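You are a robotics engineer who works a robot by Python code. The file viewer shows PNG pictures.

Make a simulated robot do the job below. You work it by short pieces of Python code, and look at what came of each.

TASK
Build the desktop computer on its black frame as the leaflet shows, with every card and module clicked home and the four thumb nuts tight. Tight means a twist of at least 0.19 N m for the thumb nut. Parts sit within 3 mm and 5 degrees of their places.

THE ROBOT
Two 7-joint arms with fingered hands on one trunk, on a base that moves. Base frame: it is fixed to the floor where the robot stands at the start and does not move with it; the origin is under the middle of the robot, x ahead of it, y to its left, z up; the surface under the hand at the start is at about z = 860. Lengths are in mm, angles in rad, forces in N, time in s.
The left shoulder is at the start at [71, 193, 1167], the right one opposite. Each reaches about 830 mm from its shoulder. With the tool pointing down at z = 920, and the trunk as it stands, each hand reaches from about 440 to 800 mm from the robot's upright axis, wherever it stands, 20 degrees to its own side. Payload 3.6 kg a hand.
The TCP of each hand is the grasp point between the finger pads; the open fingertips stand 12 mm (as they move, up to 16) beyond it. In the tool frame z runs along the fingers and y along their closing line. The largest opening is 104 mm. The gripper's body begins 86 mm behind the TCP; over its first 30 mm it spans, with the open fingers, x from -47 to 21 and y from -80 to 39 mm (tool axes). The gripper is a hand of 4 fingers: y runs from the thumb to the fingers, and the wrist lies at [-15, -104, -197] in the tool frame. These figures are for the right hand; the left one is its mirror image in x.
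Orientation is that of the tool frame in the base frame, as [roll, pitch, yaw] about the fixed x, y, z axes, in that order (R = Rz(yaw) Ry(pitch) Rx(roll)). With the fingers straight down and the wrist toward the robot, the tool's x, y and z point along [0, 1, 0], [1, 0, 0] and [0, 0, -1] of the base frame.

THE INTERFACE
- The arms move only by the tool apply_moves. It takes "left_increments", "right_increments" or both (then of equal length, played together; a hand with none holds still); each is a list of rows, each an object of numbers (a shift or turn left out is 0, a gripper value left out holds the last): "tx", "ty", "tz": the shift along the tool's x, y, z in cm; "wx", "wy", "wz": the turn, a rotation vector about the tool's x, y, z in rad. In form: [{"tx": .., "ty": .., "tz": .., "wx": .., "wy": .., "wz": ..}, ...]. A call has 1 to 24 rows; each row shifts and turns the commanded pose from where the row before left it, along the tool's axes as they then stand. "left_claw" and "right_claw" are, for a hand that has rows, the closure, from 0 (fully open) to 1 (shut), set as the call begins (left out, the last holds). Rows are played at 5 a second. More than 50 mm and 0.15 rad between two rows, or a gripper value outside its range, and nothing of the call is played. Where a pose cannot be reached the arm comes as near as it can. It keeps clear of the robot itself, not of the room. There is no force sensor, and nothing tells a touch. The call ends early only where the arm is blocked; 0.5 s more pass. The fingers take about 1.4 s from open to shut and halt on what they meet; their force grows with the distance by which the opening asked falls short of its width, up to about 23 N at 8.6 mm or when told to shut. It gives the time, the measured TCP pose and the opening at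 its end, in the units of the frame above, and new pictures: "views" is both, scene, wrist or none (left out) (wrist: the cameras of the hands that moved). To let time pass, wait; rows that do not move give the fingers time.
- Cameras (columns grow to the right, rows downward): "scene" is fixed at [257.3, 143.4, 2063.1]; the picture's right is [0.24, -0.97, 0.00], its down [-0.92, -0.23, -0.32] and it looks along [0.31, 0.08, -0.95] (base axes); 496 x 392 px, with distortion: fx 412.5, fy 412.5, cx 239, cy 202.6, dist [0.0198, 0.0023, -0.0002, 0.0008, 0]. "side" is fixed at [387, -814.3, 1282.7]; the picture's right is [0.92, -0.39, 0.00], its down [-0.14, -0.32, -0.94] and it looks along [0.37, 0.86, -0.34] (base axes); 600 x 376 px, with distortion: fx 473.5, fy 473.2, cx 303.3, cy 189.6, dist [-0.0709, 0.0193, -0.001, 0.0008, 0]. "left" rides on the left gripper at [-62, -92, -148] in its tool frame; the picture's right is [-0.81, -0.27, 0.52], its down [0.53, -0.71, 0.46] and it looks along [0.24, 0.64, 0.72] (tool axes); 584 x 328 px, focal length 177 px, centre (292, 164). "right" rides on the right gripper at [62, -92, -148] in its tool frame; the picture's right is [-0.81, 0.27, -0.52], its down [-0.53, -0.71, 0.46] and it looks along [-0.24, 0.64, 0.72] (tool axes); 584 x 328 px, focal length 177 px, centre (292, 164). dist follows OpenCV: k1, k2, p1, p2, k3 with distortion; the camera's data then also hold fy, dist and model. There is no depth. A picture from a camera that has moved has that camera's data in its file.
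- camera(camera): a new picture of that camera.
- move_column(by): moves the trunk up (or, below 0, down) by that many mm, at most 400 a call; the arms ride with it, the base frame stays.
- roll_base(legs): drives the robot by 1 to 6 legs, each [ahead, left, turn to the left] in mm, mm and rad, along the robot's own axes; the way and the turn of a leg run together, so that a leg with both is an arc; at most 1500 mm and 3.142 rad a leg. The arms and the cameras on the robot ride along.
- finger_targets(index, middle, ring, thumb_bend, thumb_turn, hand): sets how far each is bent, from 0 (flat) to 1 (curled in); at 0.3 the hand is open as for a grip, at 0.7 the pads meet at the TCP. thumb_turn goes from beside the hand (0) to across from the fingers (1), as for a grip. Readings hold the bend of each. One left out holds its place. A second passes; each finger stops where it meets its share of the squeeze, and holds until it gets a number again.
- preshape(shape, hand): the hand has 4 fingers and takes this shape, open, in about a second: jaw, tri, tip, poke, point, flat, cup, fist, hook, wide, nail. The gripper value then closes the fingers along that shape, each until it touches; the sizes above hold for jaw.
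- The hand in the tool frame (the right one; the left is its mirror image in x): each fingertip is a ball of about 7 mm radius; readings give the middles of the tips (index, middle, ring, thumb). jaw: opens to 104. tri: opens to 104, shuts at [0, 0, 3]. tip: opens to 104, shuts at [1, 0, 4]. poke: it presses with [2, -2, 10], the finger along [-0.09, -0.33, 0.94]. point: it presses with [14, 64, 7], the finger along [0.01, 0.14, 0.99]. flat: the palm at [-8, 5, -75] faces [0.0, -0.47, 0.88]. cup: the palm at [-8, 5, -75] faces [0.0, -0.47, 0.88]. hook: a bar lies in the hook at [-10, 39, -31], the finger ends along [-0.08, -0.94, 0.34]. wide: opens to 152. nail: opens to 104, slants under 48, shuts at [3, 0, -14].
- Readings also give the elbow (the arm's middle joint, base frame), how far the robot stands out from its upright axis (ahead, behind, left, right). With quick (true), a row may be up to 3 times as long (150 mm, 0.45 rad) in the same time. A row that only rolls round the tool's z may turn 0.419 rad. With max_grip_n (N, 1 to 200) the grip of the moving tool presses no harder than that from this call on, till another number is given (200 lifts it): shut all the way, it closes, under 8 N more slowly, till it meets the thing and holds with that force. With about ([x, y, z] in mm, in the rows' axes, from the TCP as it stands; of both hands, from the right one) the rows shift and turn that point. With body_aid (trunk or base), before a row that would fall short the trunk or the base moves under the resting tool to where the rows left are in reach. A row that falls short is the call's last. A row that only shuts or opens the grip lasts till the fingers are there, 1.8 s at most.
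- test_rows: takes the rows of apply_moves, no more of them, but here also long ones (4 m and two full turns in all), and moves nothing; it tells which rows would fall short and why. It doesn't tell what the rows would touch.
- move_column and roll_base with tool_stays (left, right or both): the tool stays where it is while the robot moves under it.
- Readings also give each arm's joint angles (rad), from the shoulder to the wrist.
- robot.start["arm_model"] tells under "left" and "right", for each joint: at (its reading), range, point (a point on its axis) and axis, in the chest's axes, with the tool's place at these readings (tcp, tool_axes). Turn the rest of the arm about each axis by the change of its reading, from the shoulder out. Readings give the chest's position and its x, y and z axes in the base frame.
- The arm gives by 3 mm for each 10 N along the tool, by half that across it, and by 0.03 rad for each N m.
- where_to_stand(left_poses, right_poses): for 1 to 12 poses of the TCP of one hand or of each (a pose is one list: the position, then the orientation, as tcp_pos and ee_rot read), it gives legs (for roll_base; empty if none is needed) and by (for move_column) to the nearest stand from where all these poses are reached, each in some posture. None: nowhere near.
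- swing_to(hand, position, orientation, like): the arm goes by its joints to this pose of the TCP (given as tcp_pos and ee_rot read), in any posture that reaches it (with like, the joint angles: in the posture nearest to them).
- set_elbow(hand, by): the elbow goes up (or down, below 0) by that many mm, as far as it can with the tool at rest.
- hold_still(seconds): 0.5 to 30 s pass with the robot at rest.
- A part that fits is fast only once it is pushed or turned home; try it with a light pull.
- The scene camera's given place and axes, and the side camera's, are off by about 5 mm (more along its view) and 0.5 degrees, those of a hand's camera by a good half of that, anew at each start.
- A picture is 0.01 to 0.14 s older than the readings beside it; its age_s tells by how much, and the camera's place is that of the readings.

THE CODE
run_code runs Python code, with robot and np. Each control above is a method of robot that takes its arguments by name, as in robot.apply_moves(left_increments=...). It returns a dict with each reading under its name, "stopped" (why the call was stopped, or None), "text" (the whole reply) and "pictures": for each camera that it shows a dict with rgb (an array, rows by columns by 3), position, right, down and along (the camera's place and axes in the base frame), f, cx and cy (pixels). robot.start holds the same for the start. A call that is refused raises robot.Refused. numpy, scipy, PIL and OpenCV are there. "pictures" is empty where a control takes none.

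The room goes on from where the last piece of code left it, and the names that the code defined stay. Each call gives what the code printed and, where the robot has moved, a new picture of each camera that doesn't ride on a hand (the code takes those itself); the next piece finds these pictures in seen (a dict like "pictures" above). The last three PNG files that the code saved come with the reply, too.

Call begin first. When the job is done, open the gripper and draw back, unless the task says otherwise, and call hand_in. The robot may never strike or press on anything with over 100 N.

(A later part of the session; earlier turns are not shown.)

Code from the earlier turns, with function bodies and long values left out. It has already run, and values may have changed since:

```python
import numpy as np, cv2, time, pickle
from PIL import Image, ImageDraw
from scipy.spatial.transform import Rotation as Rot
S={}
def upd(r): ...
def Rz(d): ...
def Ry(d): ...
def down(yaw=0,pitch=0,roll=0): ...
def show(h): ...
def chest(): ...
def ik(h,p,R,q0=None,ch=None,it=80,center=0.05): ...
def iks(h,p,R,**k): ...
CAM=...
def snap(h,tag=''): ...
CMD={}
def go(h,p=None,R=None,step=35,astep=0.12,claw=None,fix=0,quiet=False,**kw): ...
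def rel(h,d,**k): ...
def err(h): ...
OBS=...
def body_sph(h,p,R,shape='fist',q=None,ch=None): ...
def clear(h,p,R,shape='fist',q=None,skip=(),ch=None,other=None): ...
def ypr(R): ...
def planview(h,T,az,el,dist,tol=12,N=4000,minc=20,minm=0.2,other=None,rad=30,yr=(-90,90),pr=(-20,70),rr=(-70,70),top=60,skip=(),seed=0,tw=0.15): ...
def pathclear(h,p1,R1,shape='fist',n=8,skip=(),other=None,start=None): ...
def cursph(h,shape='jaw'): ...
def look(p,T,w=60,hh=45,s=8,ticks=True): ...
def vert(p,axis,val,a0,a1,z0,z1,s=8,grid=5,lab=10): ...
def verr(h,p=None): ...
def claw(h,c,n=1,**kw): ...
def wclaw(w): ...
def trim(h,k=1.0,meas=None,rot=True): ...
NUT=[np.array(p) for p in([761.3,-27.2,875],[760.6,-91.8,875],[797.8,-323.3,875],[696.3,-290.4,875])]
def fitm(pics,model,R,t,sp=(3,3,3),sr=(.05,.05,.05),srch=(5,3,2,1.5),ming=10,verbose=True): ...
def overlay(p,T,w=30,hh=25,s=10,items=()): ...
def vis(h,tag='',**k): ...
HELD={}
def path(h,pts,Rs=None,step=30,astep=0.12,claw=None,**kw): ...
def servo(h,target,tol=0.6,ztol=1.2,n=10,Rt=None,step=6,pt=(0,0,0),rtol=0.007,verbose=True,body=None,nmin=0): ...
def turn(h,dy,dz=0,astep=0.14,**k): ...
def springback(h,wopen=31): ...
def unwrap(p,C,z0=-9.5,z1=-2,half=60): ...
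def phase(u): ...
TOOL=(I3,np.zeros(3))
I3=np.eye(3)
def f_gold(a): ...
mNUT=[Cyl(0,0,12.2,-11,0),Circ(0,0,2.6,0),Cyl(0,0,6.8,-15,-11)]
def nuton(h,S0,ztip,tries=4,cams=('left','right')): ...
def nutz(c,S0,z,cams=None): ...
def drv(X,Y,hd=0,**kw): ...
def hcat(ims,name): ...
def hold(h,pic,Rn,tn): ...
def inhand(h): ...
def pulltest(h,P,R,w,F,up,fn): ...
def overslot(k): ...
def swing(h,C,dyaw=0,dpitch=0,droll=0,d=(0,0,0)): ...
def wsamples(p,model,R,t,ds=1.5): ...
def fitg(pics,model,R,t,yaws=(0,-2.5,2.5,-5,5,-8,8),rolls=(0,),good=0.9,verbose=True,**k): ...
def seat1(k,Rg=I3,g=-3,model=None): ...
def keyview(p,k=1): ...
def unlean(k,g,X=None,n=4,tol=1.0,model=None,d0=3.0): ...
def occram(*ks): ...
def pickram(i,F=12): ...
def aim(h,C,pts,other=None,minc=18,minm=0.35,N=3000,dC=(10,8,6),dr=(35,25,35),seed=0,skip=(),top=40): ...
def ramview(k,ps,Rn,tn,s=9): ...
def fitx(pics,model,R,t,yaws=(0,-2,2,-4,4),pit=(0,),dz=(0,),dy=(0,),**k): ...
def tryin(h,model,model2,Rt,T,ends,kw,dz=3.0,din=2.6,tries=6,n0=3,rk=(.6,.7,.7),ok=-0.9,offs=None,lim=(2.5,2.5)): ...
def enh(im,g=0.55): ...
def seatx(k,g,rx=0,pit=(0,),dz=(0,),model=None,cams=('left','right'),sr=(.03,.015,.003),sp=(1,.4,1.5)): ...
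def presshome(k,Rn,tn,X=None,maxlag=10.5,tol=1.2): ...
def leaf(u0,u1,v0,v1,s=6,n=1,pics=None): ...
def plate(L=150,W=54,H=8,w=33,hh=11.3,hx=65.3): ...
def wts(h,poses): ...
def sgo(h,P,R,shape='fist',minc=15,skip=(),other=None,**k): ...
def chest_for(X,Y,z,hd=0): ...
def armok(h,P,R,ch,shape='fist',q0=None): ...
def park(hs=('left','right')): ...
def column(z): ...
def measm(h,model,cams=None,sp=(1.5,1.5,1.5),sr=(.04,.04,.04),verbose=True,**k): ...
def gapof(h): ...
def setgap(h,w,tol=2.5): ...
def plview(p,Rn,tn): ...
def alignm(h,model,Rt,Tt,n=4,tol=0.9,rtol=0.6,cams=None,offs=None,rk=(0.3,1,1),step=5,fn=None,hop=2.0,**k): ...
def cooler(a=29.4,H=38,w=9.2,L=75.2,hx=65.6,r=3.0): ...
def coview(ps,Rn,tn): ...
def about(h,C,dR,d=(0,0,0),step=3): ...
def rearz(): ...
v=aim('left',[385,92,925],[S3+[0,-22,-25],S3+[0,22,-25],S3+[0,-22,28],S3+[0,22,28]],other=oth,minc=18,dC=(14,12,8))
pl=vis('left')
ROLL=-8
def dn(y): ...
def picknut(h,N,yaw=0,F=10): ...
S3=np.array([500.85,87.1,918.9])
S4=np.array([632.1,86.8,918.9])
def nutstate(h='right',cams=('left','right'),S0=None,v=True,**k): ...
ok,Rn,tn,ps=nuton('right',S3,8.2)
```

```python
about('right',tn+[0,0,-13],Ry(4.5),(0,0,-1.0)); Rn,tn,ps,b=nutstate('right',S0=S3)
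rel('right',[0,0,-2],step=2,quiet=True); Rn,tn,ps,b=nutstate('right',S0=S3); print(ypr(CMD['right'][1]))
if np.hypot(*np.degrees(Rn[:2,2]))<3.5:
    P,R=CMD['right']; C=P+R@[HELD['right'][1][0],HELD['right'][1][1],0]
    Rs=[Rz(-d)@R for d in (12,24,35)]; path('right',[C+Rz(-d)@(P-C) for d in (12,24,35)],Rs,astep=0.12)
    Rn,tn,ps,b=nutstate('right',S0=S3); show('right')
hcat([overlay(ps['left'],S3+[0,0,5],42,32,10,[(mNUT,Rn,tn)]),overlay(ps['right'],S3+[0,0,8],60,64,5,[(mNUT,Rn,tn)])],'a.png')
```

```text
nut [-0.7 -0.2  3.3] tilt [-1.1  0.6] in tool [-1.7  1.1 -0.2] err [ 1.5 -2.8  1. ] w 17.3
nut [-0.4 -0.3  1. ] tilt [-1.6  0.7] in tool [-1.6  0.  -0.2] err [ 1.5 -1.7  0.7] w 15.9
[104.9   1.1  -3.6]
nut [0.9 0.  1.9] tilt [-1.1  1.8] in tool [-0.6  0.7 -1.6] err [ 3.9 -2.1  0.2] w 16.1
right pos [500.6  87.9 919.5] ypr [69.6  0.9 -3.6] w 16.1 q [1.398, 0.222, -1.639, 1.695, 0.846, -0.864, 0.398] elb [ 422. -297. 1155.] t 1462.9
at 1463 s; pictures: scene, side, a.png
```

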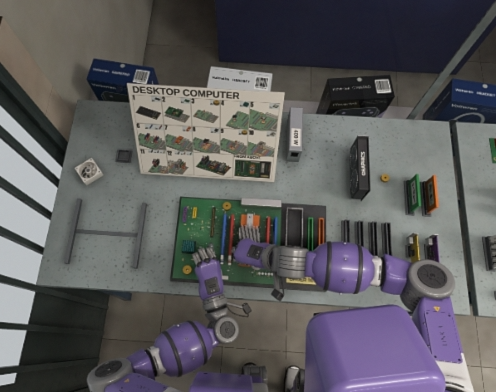

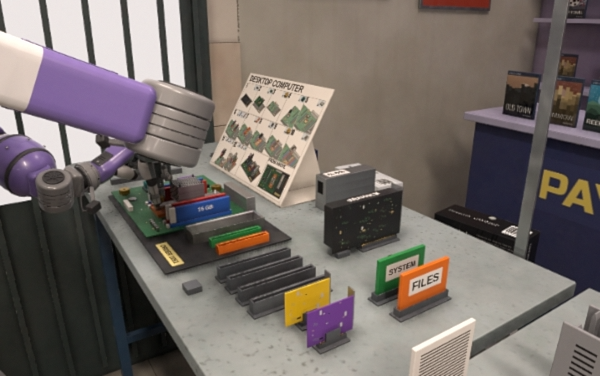

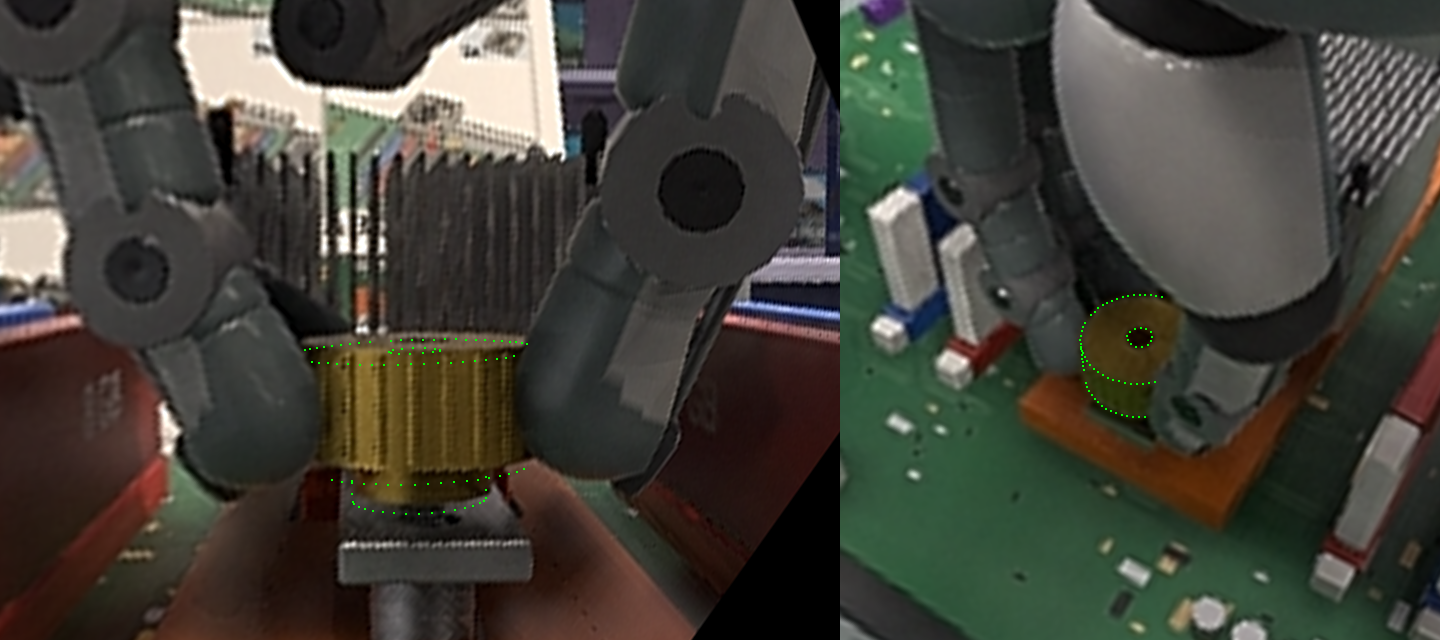

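```python
BIAS={}
def stroke2(h,S0,z,y0,y1,F=10,roll=-7,wopen=31,cam='left',dz=-1.0,meas_=True):
    R_=lambda y:down(y,0,roll); P=S0+[0,0,z+dz]; ym=(y0+y1)/2; b0=BIAS.get(0,np.zeros(3)); b1=BIAS.get(1,np.zeros(3))
    claw(h,wclaw(wopen)); path(h,[P-(b0+b1)/2,P-b0],[R_(ym),R_(y0)],astep=0.148); e0=err(h)[:3]
    if np.linalg.norm(e0-b0)>3: b0=(b0+e0)/2; go(h,P-b0,R_(y0),quiet=True); e0=err(h)[:3]
    BIAS[0]=b0*.7+e0*.3
    claw(h,1,max_grip_n=F); w=S[h+'_width']; f0=np.array(S[h+'_fingertips'])
    path(h,[P-(b0+b1)/2,P-b1-[0,0,.2]],[R_(ym),R_(y1)],astep=0.14); e1=err(h); f1=np.array(S[h+'_fingertips']); w1=S[h+'_width']
    BIAS[1]=b1*.7+.3*np.r_[e1[:2],e0[2]]; ps=None
    if meas_: z,ps=nutz(cam,S0,z)
    print('z %.2f'%z,'w',w,w1,'e0',(e0-b0).round(1),'e1',(e1[:3]-b1).round(1),'yaw',e1[5],'dx',(f1-f0)[[0,1,3],0].round(1))
    return z,ps
claw('right',wclaw(31)); go('right',CMD['right'][0]+[0,0,1],quiet=True); BIAS={0:np.array([1.8,-2.5,0]),1:np.array([3,-2.5,0])}
z,ps=nutz('left',S3,3.1); print(z); t0=time.time()
for i in range(6): z,ps=stroke2('right',S3,z,110,64)
print(time.time()-t0)
hcat([overlay(ps[0],S3+[0,0,5],42,32,10,[(mNUT,I3,S3+[0,0,z])]),look(vis('right'),S3+[10,0,15],60,64,5)],'a.png')
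```

```text
3.085765277277119
z 2.87 w 15.3 13.2 e0 [0.  2.3 1.4] e1 [0.1 1.8 1.7] yaw -3.6 dx [0.9 0.6 0. ]
z 2.81 w 17.8 16.8 e0 [-0.1  2.   1.6] e1 [0.9 0.8 0.9] yaw -3.8 dx [-0.4 -1.5 -2.2]
z 2.69 w 20.2 18.7 e0 [ 0.1 -0.2  0.1] e1 [-1.5  1.1  0.3] yaw -0.1 dx [ 1.6  0.  -0.8]
z 2.57 w 18.6 17.9 e0 [0.1 1.1 1.3] e1 [ 1.2 -0.5  0.6] yaw -0.3 dx [ 0.3  0.  -2. ]
z 2.47 w 18.8 17.2 e0 [ 0.2  1.3 -0.3] e1 [-0.9  1.3  0.7] yaw -1.3 dx [-0.6  0.8 -0.1]
z 2.40 w 18.3 16.9 e0 [1.1 0.9 0.6] e1 [0.6 0.8 0.6] yaw -1.4 dx [ 0.2 -0.4 -1.5]
92.34775280952454
at 1499 s; pictures: scene, side, a.png
```

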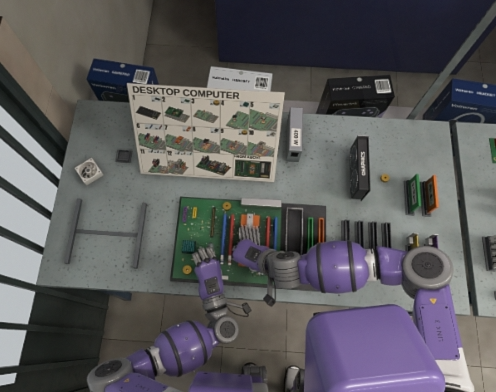

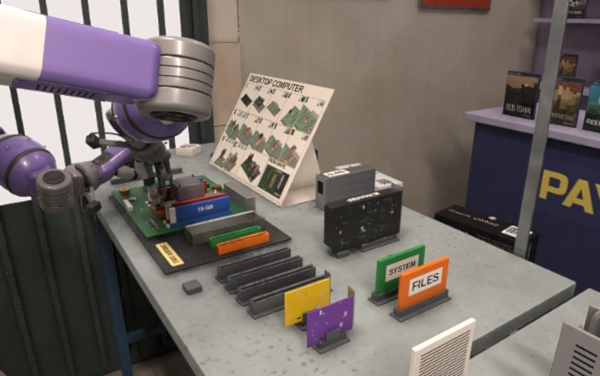

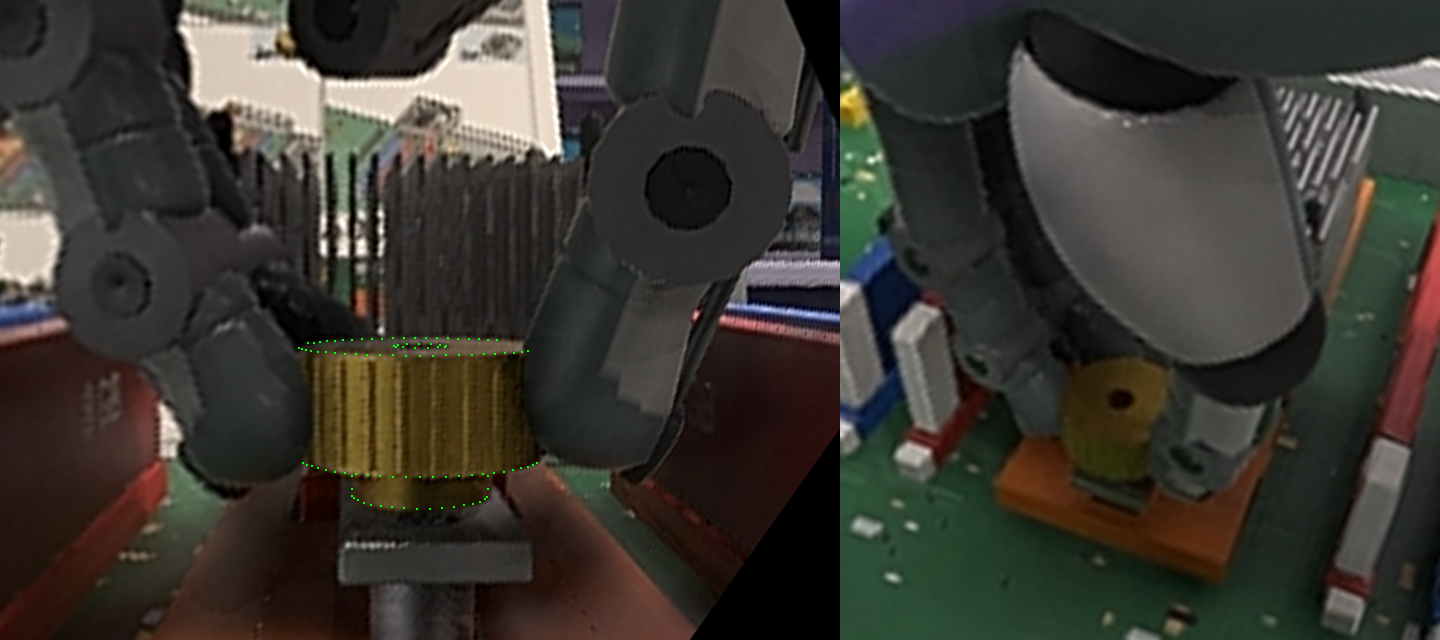

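```python
def rundown(h,S0,z,y0,y1,n,zstop=-0.6,**k):
    Z=[]
    for i in range(n):
        z,ps=stroke2(h,S0,z,y0,y1,**k); Z.append(z); e=err(h)
        if z<zstop or abs(e[5])>14 or np.linalg.norm(e[:3]-BIAS[1])>5: print('stop'); break
        if len(Z)>=5 and Z[-5]-Z[-1]<0.08: print('no progress'); break
    return z,ps
z,ps=rundown('right',S3,z,110,64,22,zstop=0.25)
hcat([overlay(ps[0],S3+[0,0,0],42,32,10,[(mNUT,I3,S3+[0,0,z])]),look(vis('right'),S3+[10,0,15],60,64,5)],'a.png')
```

```text
z 2.37 w 16.6 16.5 e0 [-0.7  0.6  0.4] e1 [-0.9  1.9  1.2] yaw 0.7 dx [0.2 0.  1.6]
z 2.19 w 17.3 16.3 e0 [-0.9  1.3 -0.8] e1 [-1.   1.7 -0.7] yaw -2.6 dx [1.7 0.  1.1]
z 2.21 w 20.4 19.9 e0 [ 0.7 -1.  -0. ] e1 [-1.3 -1.1  0.4] yaw -4.3 dx [-0.5  0.   0.7]
z 2.02 w 18.3 17.7 e0 [-1.  -0.7 -0.2] e1 [-0.1 -1.   1.2] yaw 2.8 dx [0. 0. 0.]
z 1.93 w 18.9 17.5 e0 [ 0.6  0.  -0.4] e1 [-0.7  0.2  0.1] yaw -2.8 dx [ 0.   0.7 -1.5]
z 1.86 w 17.0 17.2 e0 [ 0.7  1.2 -1.2] e1 [-0.9  0.9 -0.8] yaw 0.1 dx [ 0.  -0.6  0.1]
z 1.77 w 18.1 18.2 e0 [ 1.2 -1.  -0.3] e1 [ 0.3  1.1 -0.4] yaw -2.1 dx [ 0.7 -0.4 -0.6]
z 1.69 w 19.3 19.1 e0 [ 0.4 -0.1  1.2] e1 [0.9 0.1 1.4] yaw 0.4 dx [ 1.6  1.4 -0.3]
z 1.54 w 18.5 18.2 e0 [ 0.  -1.6 -0.7] e1 [ 1.2 -0.1 -0. ] yaw -3.5 dx [ 0.  -0.3  0.2]
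z 1.44 w 17.0 17.0 e0 [ 0.2  0.3 -0.7] e1 [-0.5  1.7  0.9] yaw -4.8 dx [0.  0.  0.4]
z 1.37 w 18.0 17.4 e0 [-0.8  1.8  0.3] e1 [ 0.3 -1.2  0.4] yaw -0.9 dx [0. 0. 0.]
z 1.24 w 19.1 18.9 e0 [-1.  -0.   1.6] e1 [ 0.2  1.1 -0.6] yaw 0.2 dx [ 0.  -0.5  0. ]
z 1.11 w 17.1 17.6 e0 [-0.2  1.1 -0.8] e1 [-0.5  1.  -1. ] yaw 0.9 dx [ 0.  -1.5 -0.8]
z 1.12 w 19.3 20.1 e0 [-0.6 -1.  -0.2] e1 [-1.5 -0.5  1.3] yaw -5.0 dx [-1.7  0.8  1.8]
z 0.99 w 20.2 18.6 e0 [-1.   0.8 -0.4] e1 [-0.7  0.2 -0.1] yaw -0.1 dx [0.2 0.  0. ]
z 0.84 w 18.5 17.8 e0 [ 1.7  0.7 -0.1] e1 [ 1.1 -1.  -0.5] yaw 1.2 dx [0.  0.4 0.7]
z 0.77 w 18.1 18.0 e0 [-0.2 -1.  -1. ] e1 [-0.6  0.2 -1. ] yaw -0.0 dx [0.  0.6 1.1]
z 0.72 w 16.0 16.9 e0 [ 0.2 -0.7  0.3] e1 [ 0.3 -0.4  0.4] yaw -2.3 dx [ 0.  -0.6  0. ]
z 0.58 w 17.7 17.4 e0 [-0.6  0.6 -0. ] e1 [-0.4 -1.1 -0.4] yaw -4.1 dx [0. 0. 1.]
z 0.46 w 19.1 18.4 e0 [ 0.5 -0.8 -0.9] e1 [-0.9  0.4 -1.5] yaw -1.6 dx [-0.6 -0.7 -0.9]
z 0.41 w 17.9 19.0 e0 [ 0.9 -0.8 -1.2] e1 [ 0.5 -0.5 -1.1] yaw 0.2 dx [1.2 0.  0.1]
z 0.30 w 20.7 18.2 e0 [1.1 1.  0. ] e1 [1.3 1.4 1.6] yaw -2.1 dx [ 0.5 -1.5 -1.1]
at 1635 s; pictures: scene, side, a.png
```

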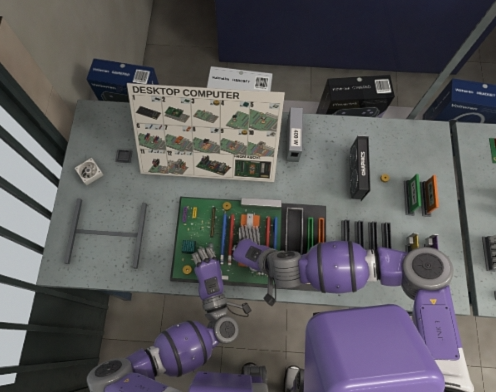

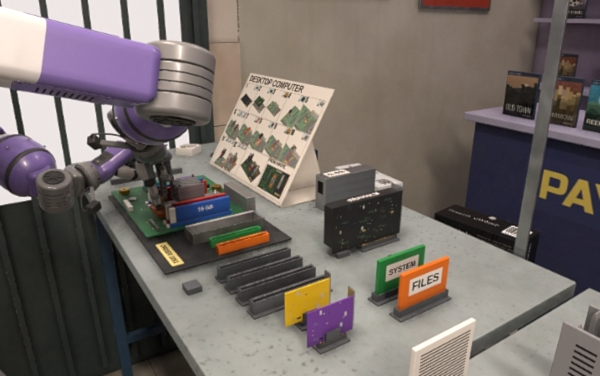

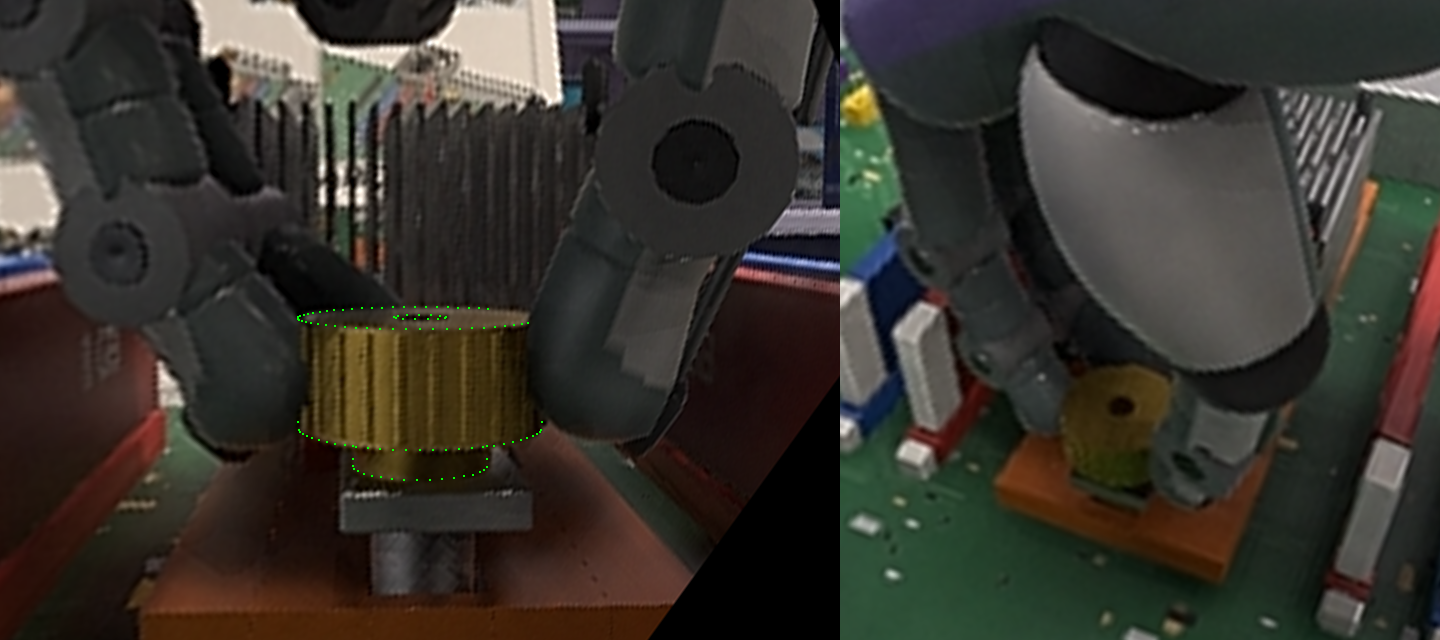

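```python
z,ps=rundown('right',S3,z,110,64,8,zstop=-0.8)
overlay(ps[0],S3+[0,0,0],42,32,10,[(mNUT,I3,S3+[0,0,z])]).save('a.png')
```

```text
z 0.18 w 20.6 18.1 e0 [-1.5 -0.8 -1.4] e1 [-1.1 -0.3 -1.2] yaw -0.9 dx [0.  0.9 1.7]
z 0.06 w 19.8 17.1 e0 [-1.7 -0.7 -1.1] e1 [-0.7 -0.7 -0.2] yaw -1.2 dx [ 0.  -0.3 -1.5]
z -0.03 w 19.0 17.6 e0 [ 0.  -0.8  0. ] e1 [-0.5 -0.2 -0. ] yaw 1.0 dx [ 0.4  1.7 -0.3]
z -0.11 w 18.8 17.7 e0 [-1.3 -1.1  0.9] e1 [-0.3  0.8  0.8] yaw -0.0 dx [0.  0.5 0. ]
z -0.15 w 16.2 16.0 e0 [ 0.1  0.9 -0.3] e1 [ 0.1 -0.5 -0. ] yaw 1.0 dx [ 2.3 -0.5 -0.5]
z -0.32 w 18.5 17.9 e0 [-0.  -1.4  0.2] e1 [-1.4 -0.7 -0.5] yaw 3.6 dx [ 0.2 -0.5  0. ]
z -0.36 w 17.1 15.1 e0 [-0.7  0.5 -1.7] e1 [-0.1 -0.7 -1.7] yaw 4.9 dx [ 1.3  0.1 -2. ]
z -0.36 w 16.9 15.3 e0 [-0.8  2.4  0.7] e1 [ 3.8 -1.  -1.2] yaw 0.6 dx [ 0.  -0.3 -4.2]
at 1684 s; pictures: scene, side, a.png
```

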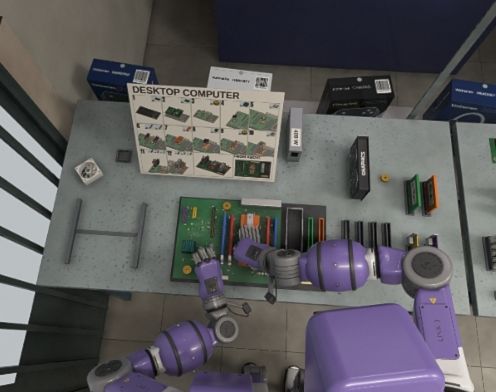

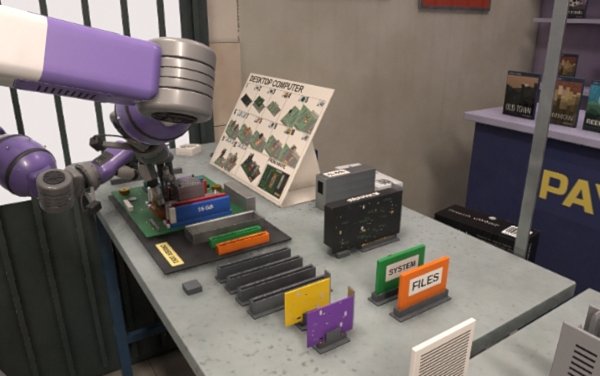

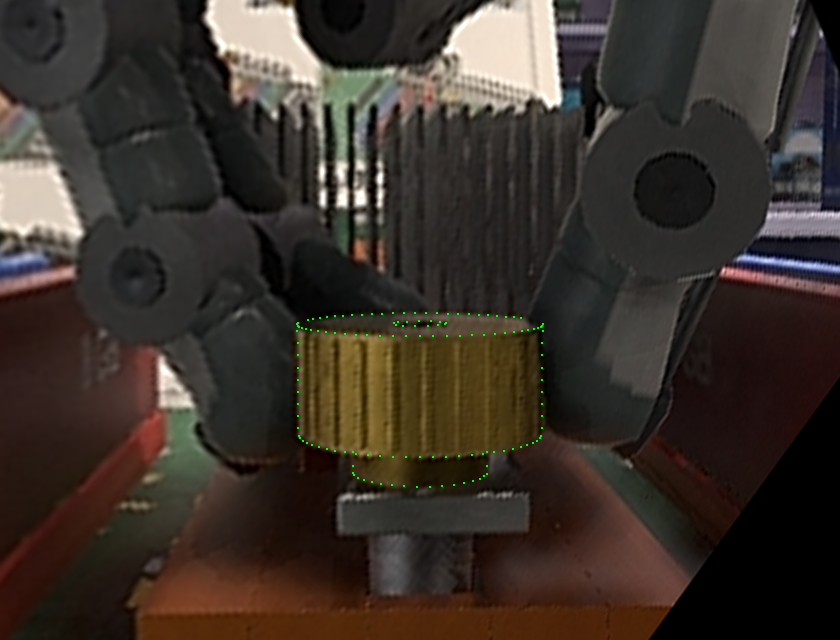

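```python
def tighten(h,S0,z,y0,y1,cam='left',dy=5,wopen=31,dz=-0.8,roll=-7,F=200):
    b=BIAS.get(0,np.zeros(3)); claw(h,wclaw(wopen)); P=S0+[0,0,z+dz]; path(h,[P-b,P-b],[down((y0+y1)/2,0,roll),down(y0,0,roll)])
    for i in range(3):
        e=err(h)[:3]-b
        if np.linalg.norm(e)<1.4: break
        b=b+e*.4; path(h,[P-b+[0,0,1.5],P-b])
    pl=vis(cam); _,Cn=fitm([pl],mNUT,I3,S0+[0,0,z],sp=(.5,.5,1),sr=(0,0,0),srch=(3,2,1.5),verbose=False)
    claw(h,1,max_grip_n=F); upd(robot.hold_still(seconds=1.0)); U=[];E=[]
    def f(): U.append(unwrap(dict(pl,rgb=snap(cam)['rgb']),Cn)); E.append(err(h)[5])
    f()
    for i in range(int(round((y0-y1)/dy))): turn(h,-dy); f()
    print('w',S[h+'_width'],'z',round(Cn[2]-S0[2],2)); springback(h,wopen); f()
    ph=np.array([phase(u)[0] for u in U]); d=(np.diff(ph)+10)%15-10
    print('nut turn',np.cumsum(d).round(0),'yawerr',np.round(E))
    return Image.fromarray(np.vstack(U)).resize((480,len(U)*24),Image.BICUBIC)
ims=[tighten('right',S3,z,110,70),tighten('right',S3,z,110,70)]
hcat(ims,'a.png')
```

```text
w 13.4 z -0.34
springback mrad [2.8 2.2 5.8] mm [ 0.4 -0.3  1.1] tips dx [0.4 0.8 0.8] dq [ 4.  0.  0.  0.  1.  7. -4.] free err [ 1.8 -2.3  1.2 -1.  -0.6 -0.5]
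nut turn [  0.   0.  -3.  -7. -16. -21. -26. -30. -32.] yawerr [ 0.  6.  3.  7.  8.  6. 11.  6.  6. -0.]
w 11.2 z -0.37
springback mrad [3.  1.4 4.5] mm [-1.1  7.1  0. ] tips dx [-1.2 -0.4 14.4] dq [-1. -9.  2. -7.  2.  7.  0.] free err [ 1.9 -2.   0.1 -1.3 -0.1 -2. ]
nut turn [ -1.  -1.  -2.  -3.  -6. -14. -18. -25. -33.] yawerr [-1.  7.  6.  8.  9. 11. 10.  4.  4. -1.]
at 1710 s; pictures: scene, side, a.png
```

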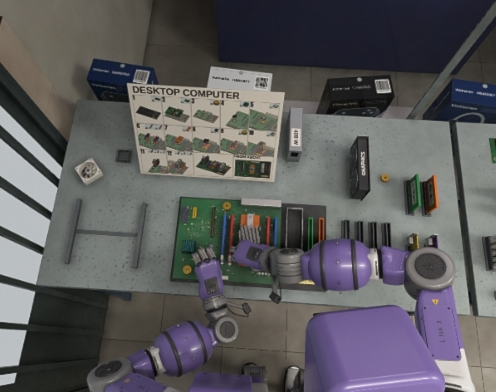

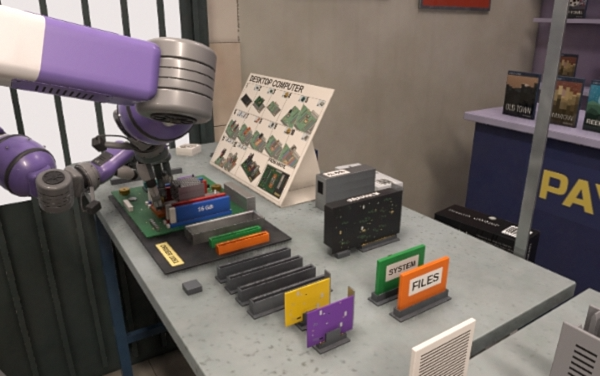

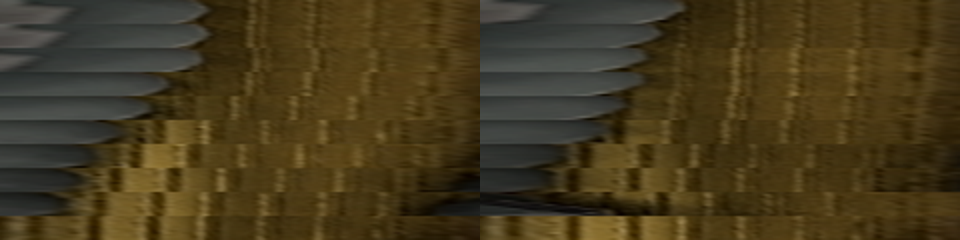

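```python
def tighten2(h,S0,z,y0,n,cam='left',dy=4,wopen=31,dz=-0.8,roll=-4,F=200):
    b=BIAS.get(0,np.zeros(3)); claw(h,wclaw(wopen)); P=S0+[0,0,z+dz]; yc=ypr(CMD[h][1])[0]; path(h,[P-b,P-b],[down((y0+yc)/2,0,roll),down(y0,0,roll)])
    for i in range(4):
        e=verr(h,vis(h))[:3]-b
        if np.linalg.norm(e)<1.2: break
        b=b+e*.4; path(h,[P-b+[0,0,1.5],P-b])
    pl=vis(cam); _,Cn=fitm([pl],mNUT,I3,S0+[0,0,z],sp=(.5,.5,1),sr=(0,0,0),srch=(3,2,1.5),verbose=False); e0=verr(h,vis(h))
    claw(h,1,max_grip_n=F); upd(robot.hold_still(seconds=0.8)); U=[];E=[];D=[]; f0=np.array(S[h+'_fingertips'])
    def f(): U.append(unwrap(dict(pl,rgb=snap(cam)['rgb']),Cn)); e=verr(h,vis(h))-e0; E.append(e[5]); D.append(np.linalg.norm(e[:2]))
    f()
    for i in range(n):
        turn(h,-dy); f()
        if D[-1]>4.5 or abs(S[h+'_fingertips'][3][0]-f0[3,0])>6: break
    print('w',S[h+'_width'],'z',round(Cn[2]-S0[2],2)); springback(h,wopen); f()
    ph=np.array([phase(u)[0] for u in U]); d=(np.diff(ph)+10)%15-10
    print('nut turn',np.cumsum(d).round(0),'yawerr',np.round(E),'side',np.round(D,1))
    return Image.fromarray(np.vstack(U)).resize((480,len(U)*24),Image.BICUBIC)
im=tighten2('right',S3,z,100,7)
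hcat([im,look(vis('left'),S3,42,32,8)],'a.png')
```

```text
w 13.4 z -0.44
springback mrad [ 0.3 -1.3 -2.6] mm [ 4.4 -0.6  0.8] tips dx [ 1.9  0.2 -2.6] dq [ 1.  1. -4. -4.  4.  5. -7.] free err [ 2.2 -2.2  0.3 -3.9 -5.1  3. ]
nut turn [-0. -1. -2. -1. -3. -3. -4. -2.] yawerr [2. 5. 4. 3. 5. 6. 6. 3. 6.] side [0.5 0.5 2.8 2.3 1.5 2.6 2.6 4.2 0.6]
at 1723 s; pictures: scene, side, a.png
```

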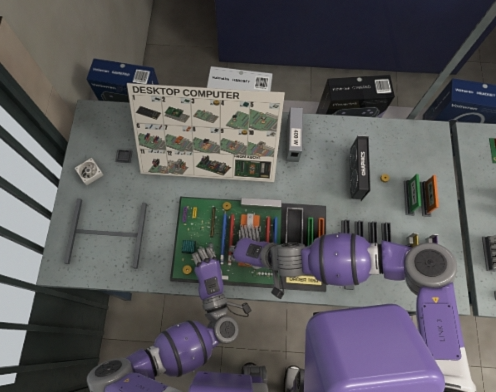

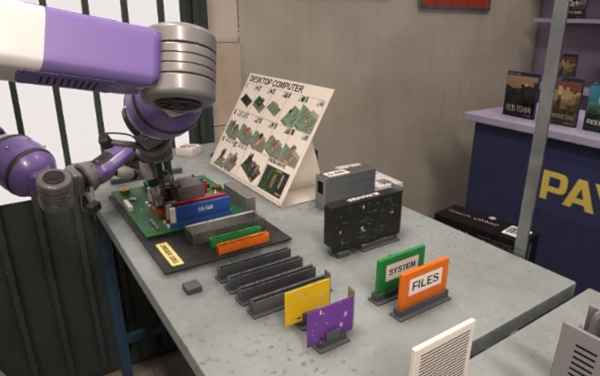

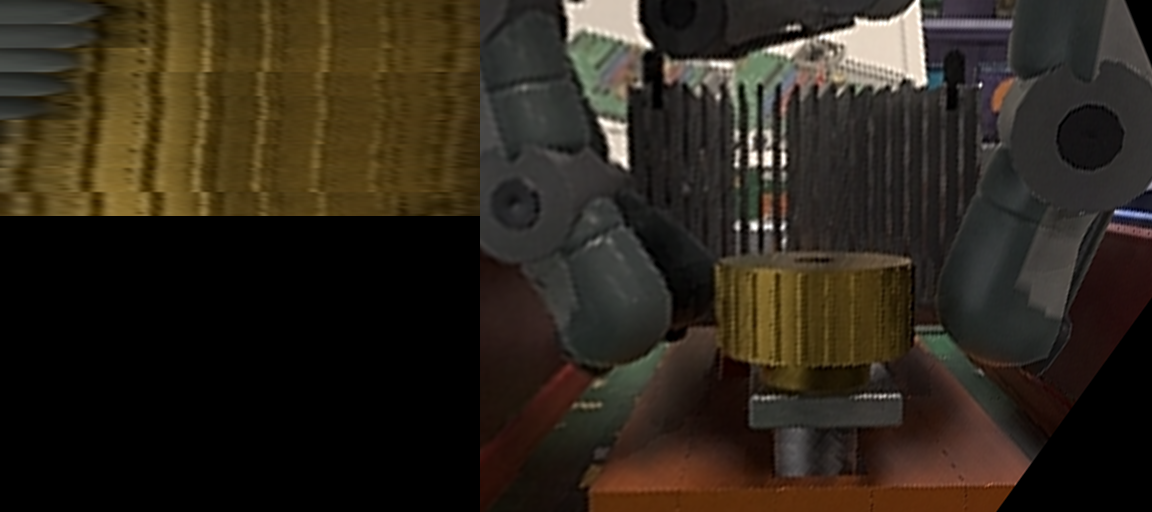

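```python
def torq(h,S0,z,y0,n,dy=4,cam='left',roll=-4,dz=-0.8,F=200):
    b=BIAS.get(0,np.zeros(3)); claw(h,wclaw(31)); P=S0+[0,0,z+dz]; yc=ypr(CMD[h][1])[0]; path(h,[P-b,P-b],[down((y0+yc)/2,0,roll),down(y0,0,roll)])
    for i in range(4):
        e=verr(h,vis(h))[:3]-b
        if np.linalg.norm(e)<1.2: break
        b=b+e*.4; path(h,[P-b+[0,0,1.5],P-b])
    pl=vis(cam); _,Cn=fitm([pl],mNUT,I3,S0+[0,0,z],sp=(.5,.5,1),sr=(0,0,0),srch=(3,2,1.5),verbose=False); bend=list(S[h+'_bend']); U=[]
    def f(): U.append(unwrap(dict(pl,rgb=snap(cam)['rgb']),Cn))
    f(); claw(h,1,max_grip_n=F); upd(robot.hold_still(seconds=0.6)); f()
    for i in range(n): turn(h,-dy); f()
    a=vis(h); fa=np.array(S[h+'_fingertips']); ea=err(h)
    upd(robot.finger_targets(index=bend[0],middle=bend[1],thumb_bend=bend[3],hand=h)); c=vis(h); f()
    rv=Rot.from_matrix(a['tool'][1]@c['tool'][1].T).as_rotvec()*1e3; ph=np.array([phase(u)[0] for u in U]); d=(np.diff(ph)+10)%15-10
    print('springback',rv.round(1),'=> %.2f N m'%(rv[2]/30),'mm',(a['tool'][0]-c['tool'][0]).round(1),'read',(ea-err(h))[3:],'tips',(fa-np.array(S[h+'_fingertips']))[[0,1,3],0].round(1),'nut',np.cumsum(d).round(0))
    claw(h,wclaw(31))
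torq('right',S3,z,105,4); torq('right',S3,z,105,6)
```

```text
springback [1.8 1.9 2.8] => 0.09 N m mm [-1.1 -0.6 -2. ] read [2.1 1.9 2.1] tips [ 1.4 -1.  -2.2] nut [ 2.  1.  2.  1. -0. -1.]
springback [-3.2  3.3  4.8] => 0.16 N m mm [ 0.4 -1.   1.4] read [-3.5  3.6  5.7] tips [ 2.5  0.9 -5.6] nut [ 3.  2.  2.  2.  2. -1. -2. -0.]
at 1744 s; pictures: scene, side
```

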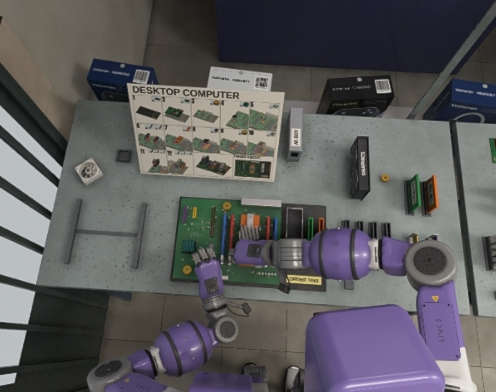

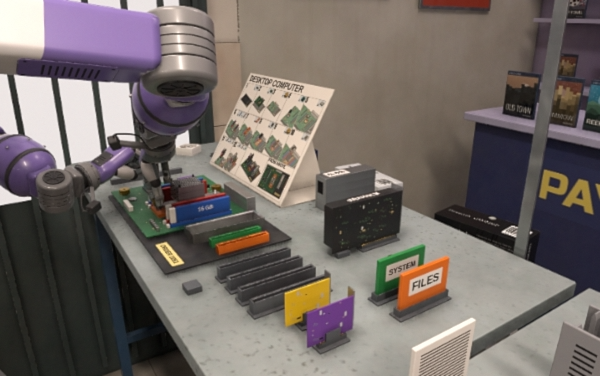

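```python
def torq(h,S0,z,y0,y1,dy=5,cam='left',roll=-3,dz=-0.8,F=200,xo=0.0,lim=9):
    b=BIAS.get(0,np.zeros(3)); claw(h,wclaw(31)); P=S0+[0,0,z+dz]+Rz(y0)@[0,xo,0]; yc=ypr(CMD[h][1])[0]; path(h,[P-b,P-b],[down((y0+yc)/2,0,roll),down(y0,0,roll)])
    for i in range(4):
        e=verr(h,vis(h))[:3]-b
        if np.linalg.norm(e)<1.2: break
        b=b+e*.4; path(h,[P-b+[0,0,1.5],P-b])
    pl=vis(cam); _,Cn=fitm([pl],mNUT,I3,S0+[0,0,z],sp=(.5,.5,1),sr=(0,0,0),srch=(3,2,1.5),verbose=False); bend=list(S[h+'_bend']); U=[]; E=[]; TX=[]
    def f(): U.append(unwrap(dict(pl,rgb=snap(cam)['rgb']),Cn)); e=err(h); E.append(np.r_[e[:2]-b[:2],e[5]]); TX.append(np.array(S[h+'_fingertips'])[[0,1,3],0])
    f(); claw(h,1,max_grip_n=F); upd(robot.hold_still(seconds=0.6)); f()
    for i in range(int(round((y0-y1)/dy))):
        turn(h,-dy); f()
        if abs(TX[-1][2])>lim or np.linalg.norm(E[-1][:2])>5.5: break
    a=vis(h); ea=err(h)
    upd(robot.finger_targets(index=bend[0],middle=bend[1],thumb_bend=bend[3],hand=h)); c=vis(h); f()
    rv=Rot.from_matrix(a['tool'][1]@c['tool'][1].T).as_rotvec()*1e3; ph=np.array([phase(u)[0] for u in U]); d=(np.diff(ph)+10)%15-10
    print('springback',rv.round(1),'=> %.2f N m'%(rv[2]/30),'mm',(a['tool'][0]-c['tool'][0]).round(1),'read',(ea-err(h))[3:].round(1),'z',round(Cn[2]-S0[2],2))
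    print(' nut',np.r_[0,np.cumsum(d)].round(0)); print(' yaw',np.array(E)[:,2].round(0)); print(' side',np.linalg.norm(np.array(E)[:,:2],axis=1).round(1)); print(' thumb',np.array(TX)[:,2].round(1),'index',np.array(TX)[:,0].round(1))
    claw(h,wclaw(31)); return Image.fromarray(np.vstack(U)).resize((480,len(U)*24),Image.BICUBIC)
print(iks('right',S3,down(120,0,-3)),clear('right',S3,down(120,0,-3),'shut',skip=('post1','plate','board'),other=cursph('left','fist')))
im=torq('right',S3,z,118,68); im.save('a.png')
```

```text
ep 0.0 er 0.000 marg 0.48 q [ 1.58  0.07 -1.8   1.27  2.01 -0.87 -1.17] elb [ 441. -251. 1207.] wr [ 557.   -1. 1117.] (8.8, 'cooler')
springback [2.9 0.4 2. ] => 0.07 N m mm [ 4.1  1.1 -1.7] read [ 0.7 -2.1  2.1] z -0.48
 nut [ 0.  1.  2.  1. -1. -2.  0. -1. -2.  0.]
 yaw [ 6.  4.  5.  4.  3. 10.  5. 10.  5.  3.]
 side [1.7 3.4 2.8 1.4 1.6 1.7 3.6 3.8 6.2 0.9]
 thumb [ 0.3  0.1 -2.1 -2.4 -3.7 -3.7 -4.1 -4.1 -1.7  5.8] index [7.7 8.7 7.6 7.9 7.9 7.9 9.8 9.8 9.2 6.5]
at 1757 s; pictures: scene, side, a.png
```

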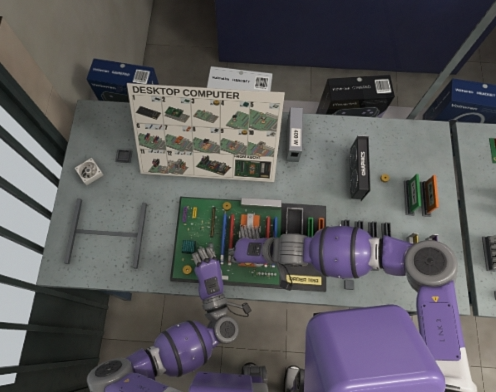

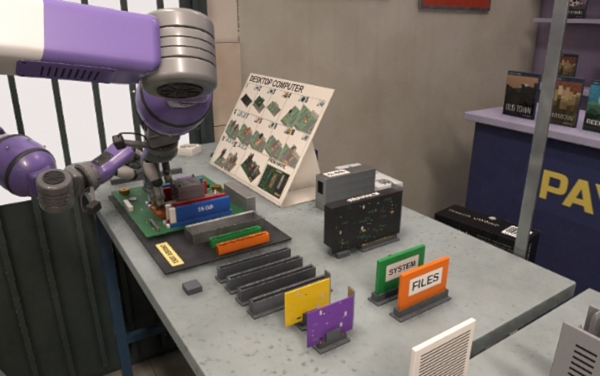

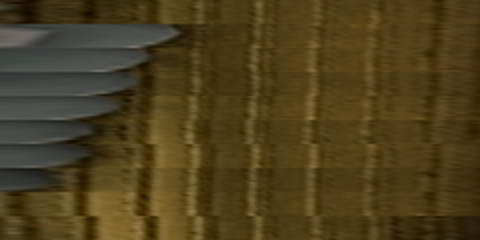

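```python
def torq2(h,S0,z,y0,y1,dy=5,cam='left',roll=-3,dz=-0.8,F=200,lim=9,free=False,k=0.6,xo=0):
    b=BIAS.get(0,np.zeros(3)); claw(h,wclaw(31)); P=S0+[0,0,z+dz]; yc=ypr(CMD[h][1])[0]; path(h,[P-b,P-b],[down((y0+yc)/2,0,roll),down(y0,0,roll)])
    for i in range(4):
        e=verr(h,vis(h))[:3]-b
        if np.linalg.norm(e)<1.2: break
        b=b+e*.4; path(h,[P-b+[0,0,1.5],P-b])
    pl=vis(cam); _,Cn=fitm([pl],mNUT,I3,S0+[0,0,z],sp=(.5,.5,1),sr=(0,0,0),srch=(3,2,1.5),verbose=False); bend=list(S[h+'_bend']); U=[]; E=[]; TX=[]
    def f():
        U.append(unwrap(dict(pl,rgb=snap(cam)['rgb']),Cn)); p=vis(h); e=verr(h,p); E.append(np.r_[p['tool'][0][:2]-P[:2],e[5],np.linalg.norm(CMD[h][0][:2]+b[:2]-P[:2])]); TX.append(np.array(S[h+'_fingertips'])[[0,1,3],0])
    f()
    if not free: claw(h,1,max_grip_n=F); upd(robot.hold_still(seconds=0.6))
    f()
    for i in range(int(round((y0-y1)/dy))):
        Pc,Rc=CMD[h]; tgt=(Rc@[xo,0,0])[:2]; d=np.r_[-(E[-1][:2]-tgt)*k,0] if not free else np.zeros(3)
        go(h,Pc+d,Rz(-dy)@Rc,quiet=True); f()
        if abs(TX[-1][2])>lim or np.linalg.norm(E[-1][:2])>5.5 or E[-1][3]>5.5: break
    if not free:
        a=vis(h); ea=err(h); upd(robot.finger_targets(index=bend[0]-.02,middle=bend[1]-.02,thumb_bend=bend[3]-.02,hand=h)); c=vis(h); f()
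        rv=Rot.from_matrix(a['tool'][1]@c['tool'][1].T).as_rotvec()*1e3
        print('springback',rv.round(1),'=> %.2f N m'%(rv[2]/30),'mm',(a['tool'][0]-c['tool'][0]).round(1),'z',round(Cn[2]-S0[2],2))
    ph=np.array([phase(u)[0] for u in U]); d=(np.diff(ph)+10)%15-10; E=np.array(E)
    print(' nut',np.r_[0,np.cumsum(d)].round(0)); print(' yaw',E[:,2].round(0),'mean',E[4:-1,2].mean().round(1)); print(' side',np.linalg.norm(E[:,:2],axis=1).round(1),'cmd',E[:,3].round(1)); print(' thumb',np.array(TX)[:,2].round(1),'index',np.array(TX)[:,0].round(1))
    go(h,P-b,claw=wclaw(31),quiet=True); return Image.fromarray(np.vstack(U)).resize((480,len(U)*24),Image.BICUBIC)
torq2('right',S3,z,116,66,free=True)
im=torq2('right',S3,z,116,66); im.save('a.png')
```

```text
locate: few 2
 nut [ 0. -0.  0.  0.  0.  0.  1.  1.  0. -0. -0.  1.]
 yaw [ 4.  4.  2.  3.  8. -0.  1.  0. -3.  3.  2. -0.] mean 1.6
 side [0.8 0.8 0.5 1.  1.5 0.9 1.3 3.  1.3 0.4 0.1 1.4] cmd [0. 0. 0. 0. 0. 0. 0. 0. 0. 0. 0. 0.]
 thumb [0.1 0.1 0.1 0.1 0.1 0.1 0.1 0.1 0.1 0.1 0.1 0.1] index [8.1 8.1 8.1 8.1 8.1 8.1 8.1 8.1 8.1 8.1 8.1 8.1]
locate: few 3
springback [-4.2 -0.4  4.6] => 0.15 N m mm [ 2.1 -4.4 -0.6] z -0.32
 nut [  0.   3.   2.   1.  -0.  -1.  -2.  -2.  -4.  -4.  -5.  -5. -15.]
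 yaw [ 3.  3.  5.  6. 10.  8.  5. 11. 14. 14. 10.  7.  2.] mean 10.0
 side [0.9 2.8 0.3 1.8 3.2 1.5 0.9 2.1 0.2 0.6 1.6 1.4 3.8] cmd [0.  0.  1.7 1.6 0.8 1.3 1.3 1.2 2.2 2.4 2.7 3.5 3.5]
 thumb [ 0.1  0.1 -0.8 -2.5 -3.8 -3.8  0.   0.  -1.3 -1.9 -1.9 -1.9  4.8] index [ 8.1 10.3  7.8  8.4  8.4  8.4  8.8  8.8  8.8  8.8  8.8  7.6  6. ]
at 1783 s; pictures: scene, side, a.png
```

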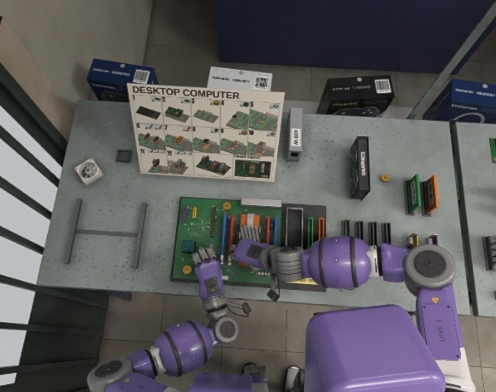

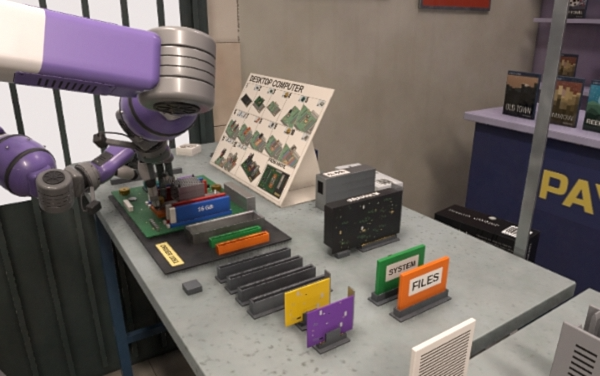

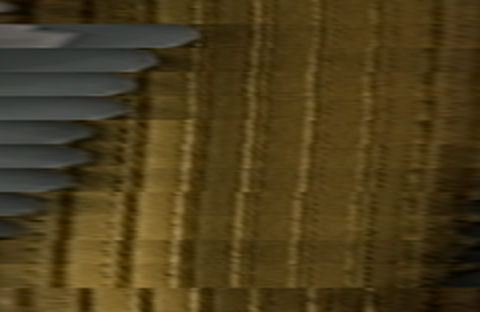

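```python
go('right',S3+[-6,0,70],down(80,0,-4),step=12,quiet=True)
OBS['nut3']=(488,514,74,100,900,919)
sgo('right',np.array([600,-150,1030.]),down(40),'shut',other=cursph('left','fist')); park(('right',))
sgo('left',CMD['left'][0]+[20,30,60],CMD['left'][1]); drv(150,-70); show('left')
print(armok('right',NUT[2],down(0),chest(),'shut'),pathclear('right',NUT[2]+[0,0,90],down(0),'shut'))
os_=[body_sph('right',S4+[0,0,z_],down(y),'shut',ik('right',S4+[0,0,z_],down(y))['q']) for y in (58,88,116) for z_ in (0,45)]
for y in (58,88,116): print(armok('right',S4,down(y),chest(),'shut'))
oth=(np.vstack([o[0] for o in os_]),np.concatenate([o[1] for o in os_]))
V=[]
for az,el in ((125,28),(125,38)):
    v=planview('left',S4,az,el,(110,190),tol=5,N=9000,minc=18,minm=0.3,other=oth,rad=25,yr=(-110,40),pr=(-20,85),rr=(-80,80),top=200); V.append(v)
    if v: print((v[0]+v[1]@CAM['left']['c']).round(0), pathclear('left',*v))
```

```text
base [147.4 -66.8   0.1]
left pos [ 577.1  245.6 1009.2] ypr [ 5.9 59.3 19.7] w 95.7 q [0.386, 1.1, -1.009, 2.178, -1.082, -1.459, 1.716] elb [ 214.  393. 1124.] t 1791.2
(np.float64(0.0), np.float64(0.56), (3.0, 'table'), array([ 450., -401., 1215.]), array([ 1.61,  0.56, -2.01,  0.93,  1.27, -0.47,  0.75])) ((31.6, 'drives'), np.float64(0.65), np.float64(0.0))
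(np.float64(0.0), np.float64(0.45), (-4.2, 'io'), array([ 490., -246., 1250.]), array([ 1.75,  0.05, -2.06,  1.33,  1.27, -0.48,  0.54]))
(np.float64(0.0), np.float64(0.44), (-3.4, 'post2'), array([ 483., -240., 1210.]), array([ 1.6 ,  0.03, -1.82,  1.04,  1.96, -0.71, -0.75]))
(np.float64(0.0), np.float64(0.17), (-3.7, 'post2'), array([ 461., -159., 1193.]), array([ 1.5 , -0.23, -1.59,  0.45,  2.06, -1.22, -1.53]))
view left res 2.08 [741. 181. 924.] [-31.2  35.7  14.9] q [ 0.89  0.95 -1.1   1.52 -0.76 -0.2   1.67] clear (18.6, 'other')
[562. 174. 974.] ((27.3, 'cooler'), np.float64(0.38), np.float64(0.0))
view left res 2.23 [742. 190. 898.] [-32.1  18.5  15.6] q [ 1.3   0.94 -1.58  1.46  0.24 -0.27  0.89] clear (25.6, 'other')
[582. 173. 989.] ((26.0, 'board'), np.float64(0.37), np.float64(0.0))
at 1791 s; pictures: scene, side
```

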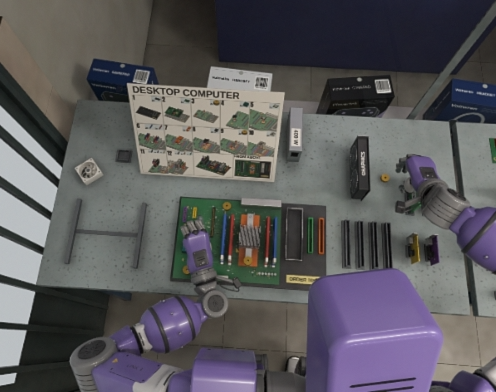

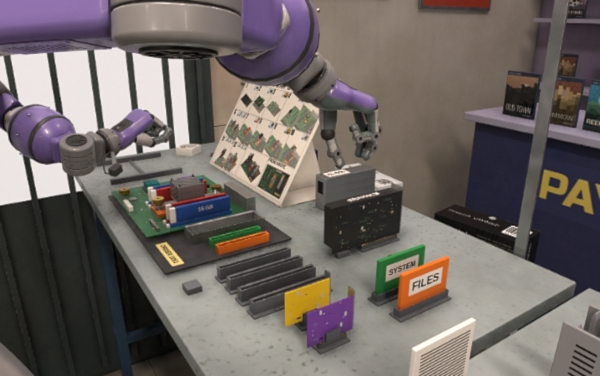

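```python
print(S['left_bend'],S['left_fingertips']); claw('left',1); print(S['left_bend'],S['left_fingertips'])
ROLL=0
go('right',NUT[2]+[-20,0,130],down(0),quiet=True)
c=pathclear('right',NUT[2]+[0,0,2],down(0),'shut',skip=('table',),start=(NUT[2]+[0,0,90],down(0))); print(c); assert c[0][0]>12
picknut('right',NUT[2],0).save('a.png')
```

```text
[1.0, 1.0, 1.0, 0.85, 0.84] [[-6.1, -5.0, -57.7], [8.9, -7.3, -58.4], [25.2, -8.5, -63.3], [-20.2, 18.3, -18.7]]
[1.0, 1.0, 1.0, 0.85, 0.84] [[-6.1, -5.0, -57.7], [8.9, -7.3, -58.4], [25.2, -8.5, -63.3], [-20.2, 18.3, -18.7]]
((16.3, 'drives'), np.float64(0.67), np.float64(0.0))
fit [ 797.07 -323.8   875.  ] rot [0. 0. 0.] n [76] inl 0.8
servo 7 [ 0.4 -2.1  0.2] [1.1 1.7 1.3] [0.9 1.4 1.3] rot [-0.  2. -1.]
fit [ 797.4  -325.89  914.71] rot [-0.  -0.  -0.1] n [51] inl 0.61
[-2.4  1.2  0.8] 16.4 [[7.9, 13.5, 4.4], [-9.3, 15.1, 4.3], [-26.5, -4.2, -65.0], [-0.1, -18.4, 2.7]]
at 1808 s; pictures: scene, side, a.png
```

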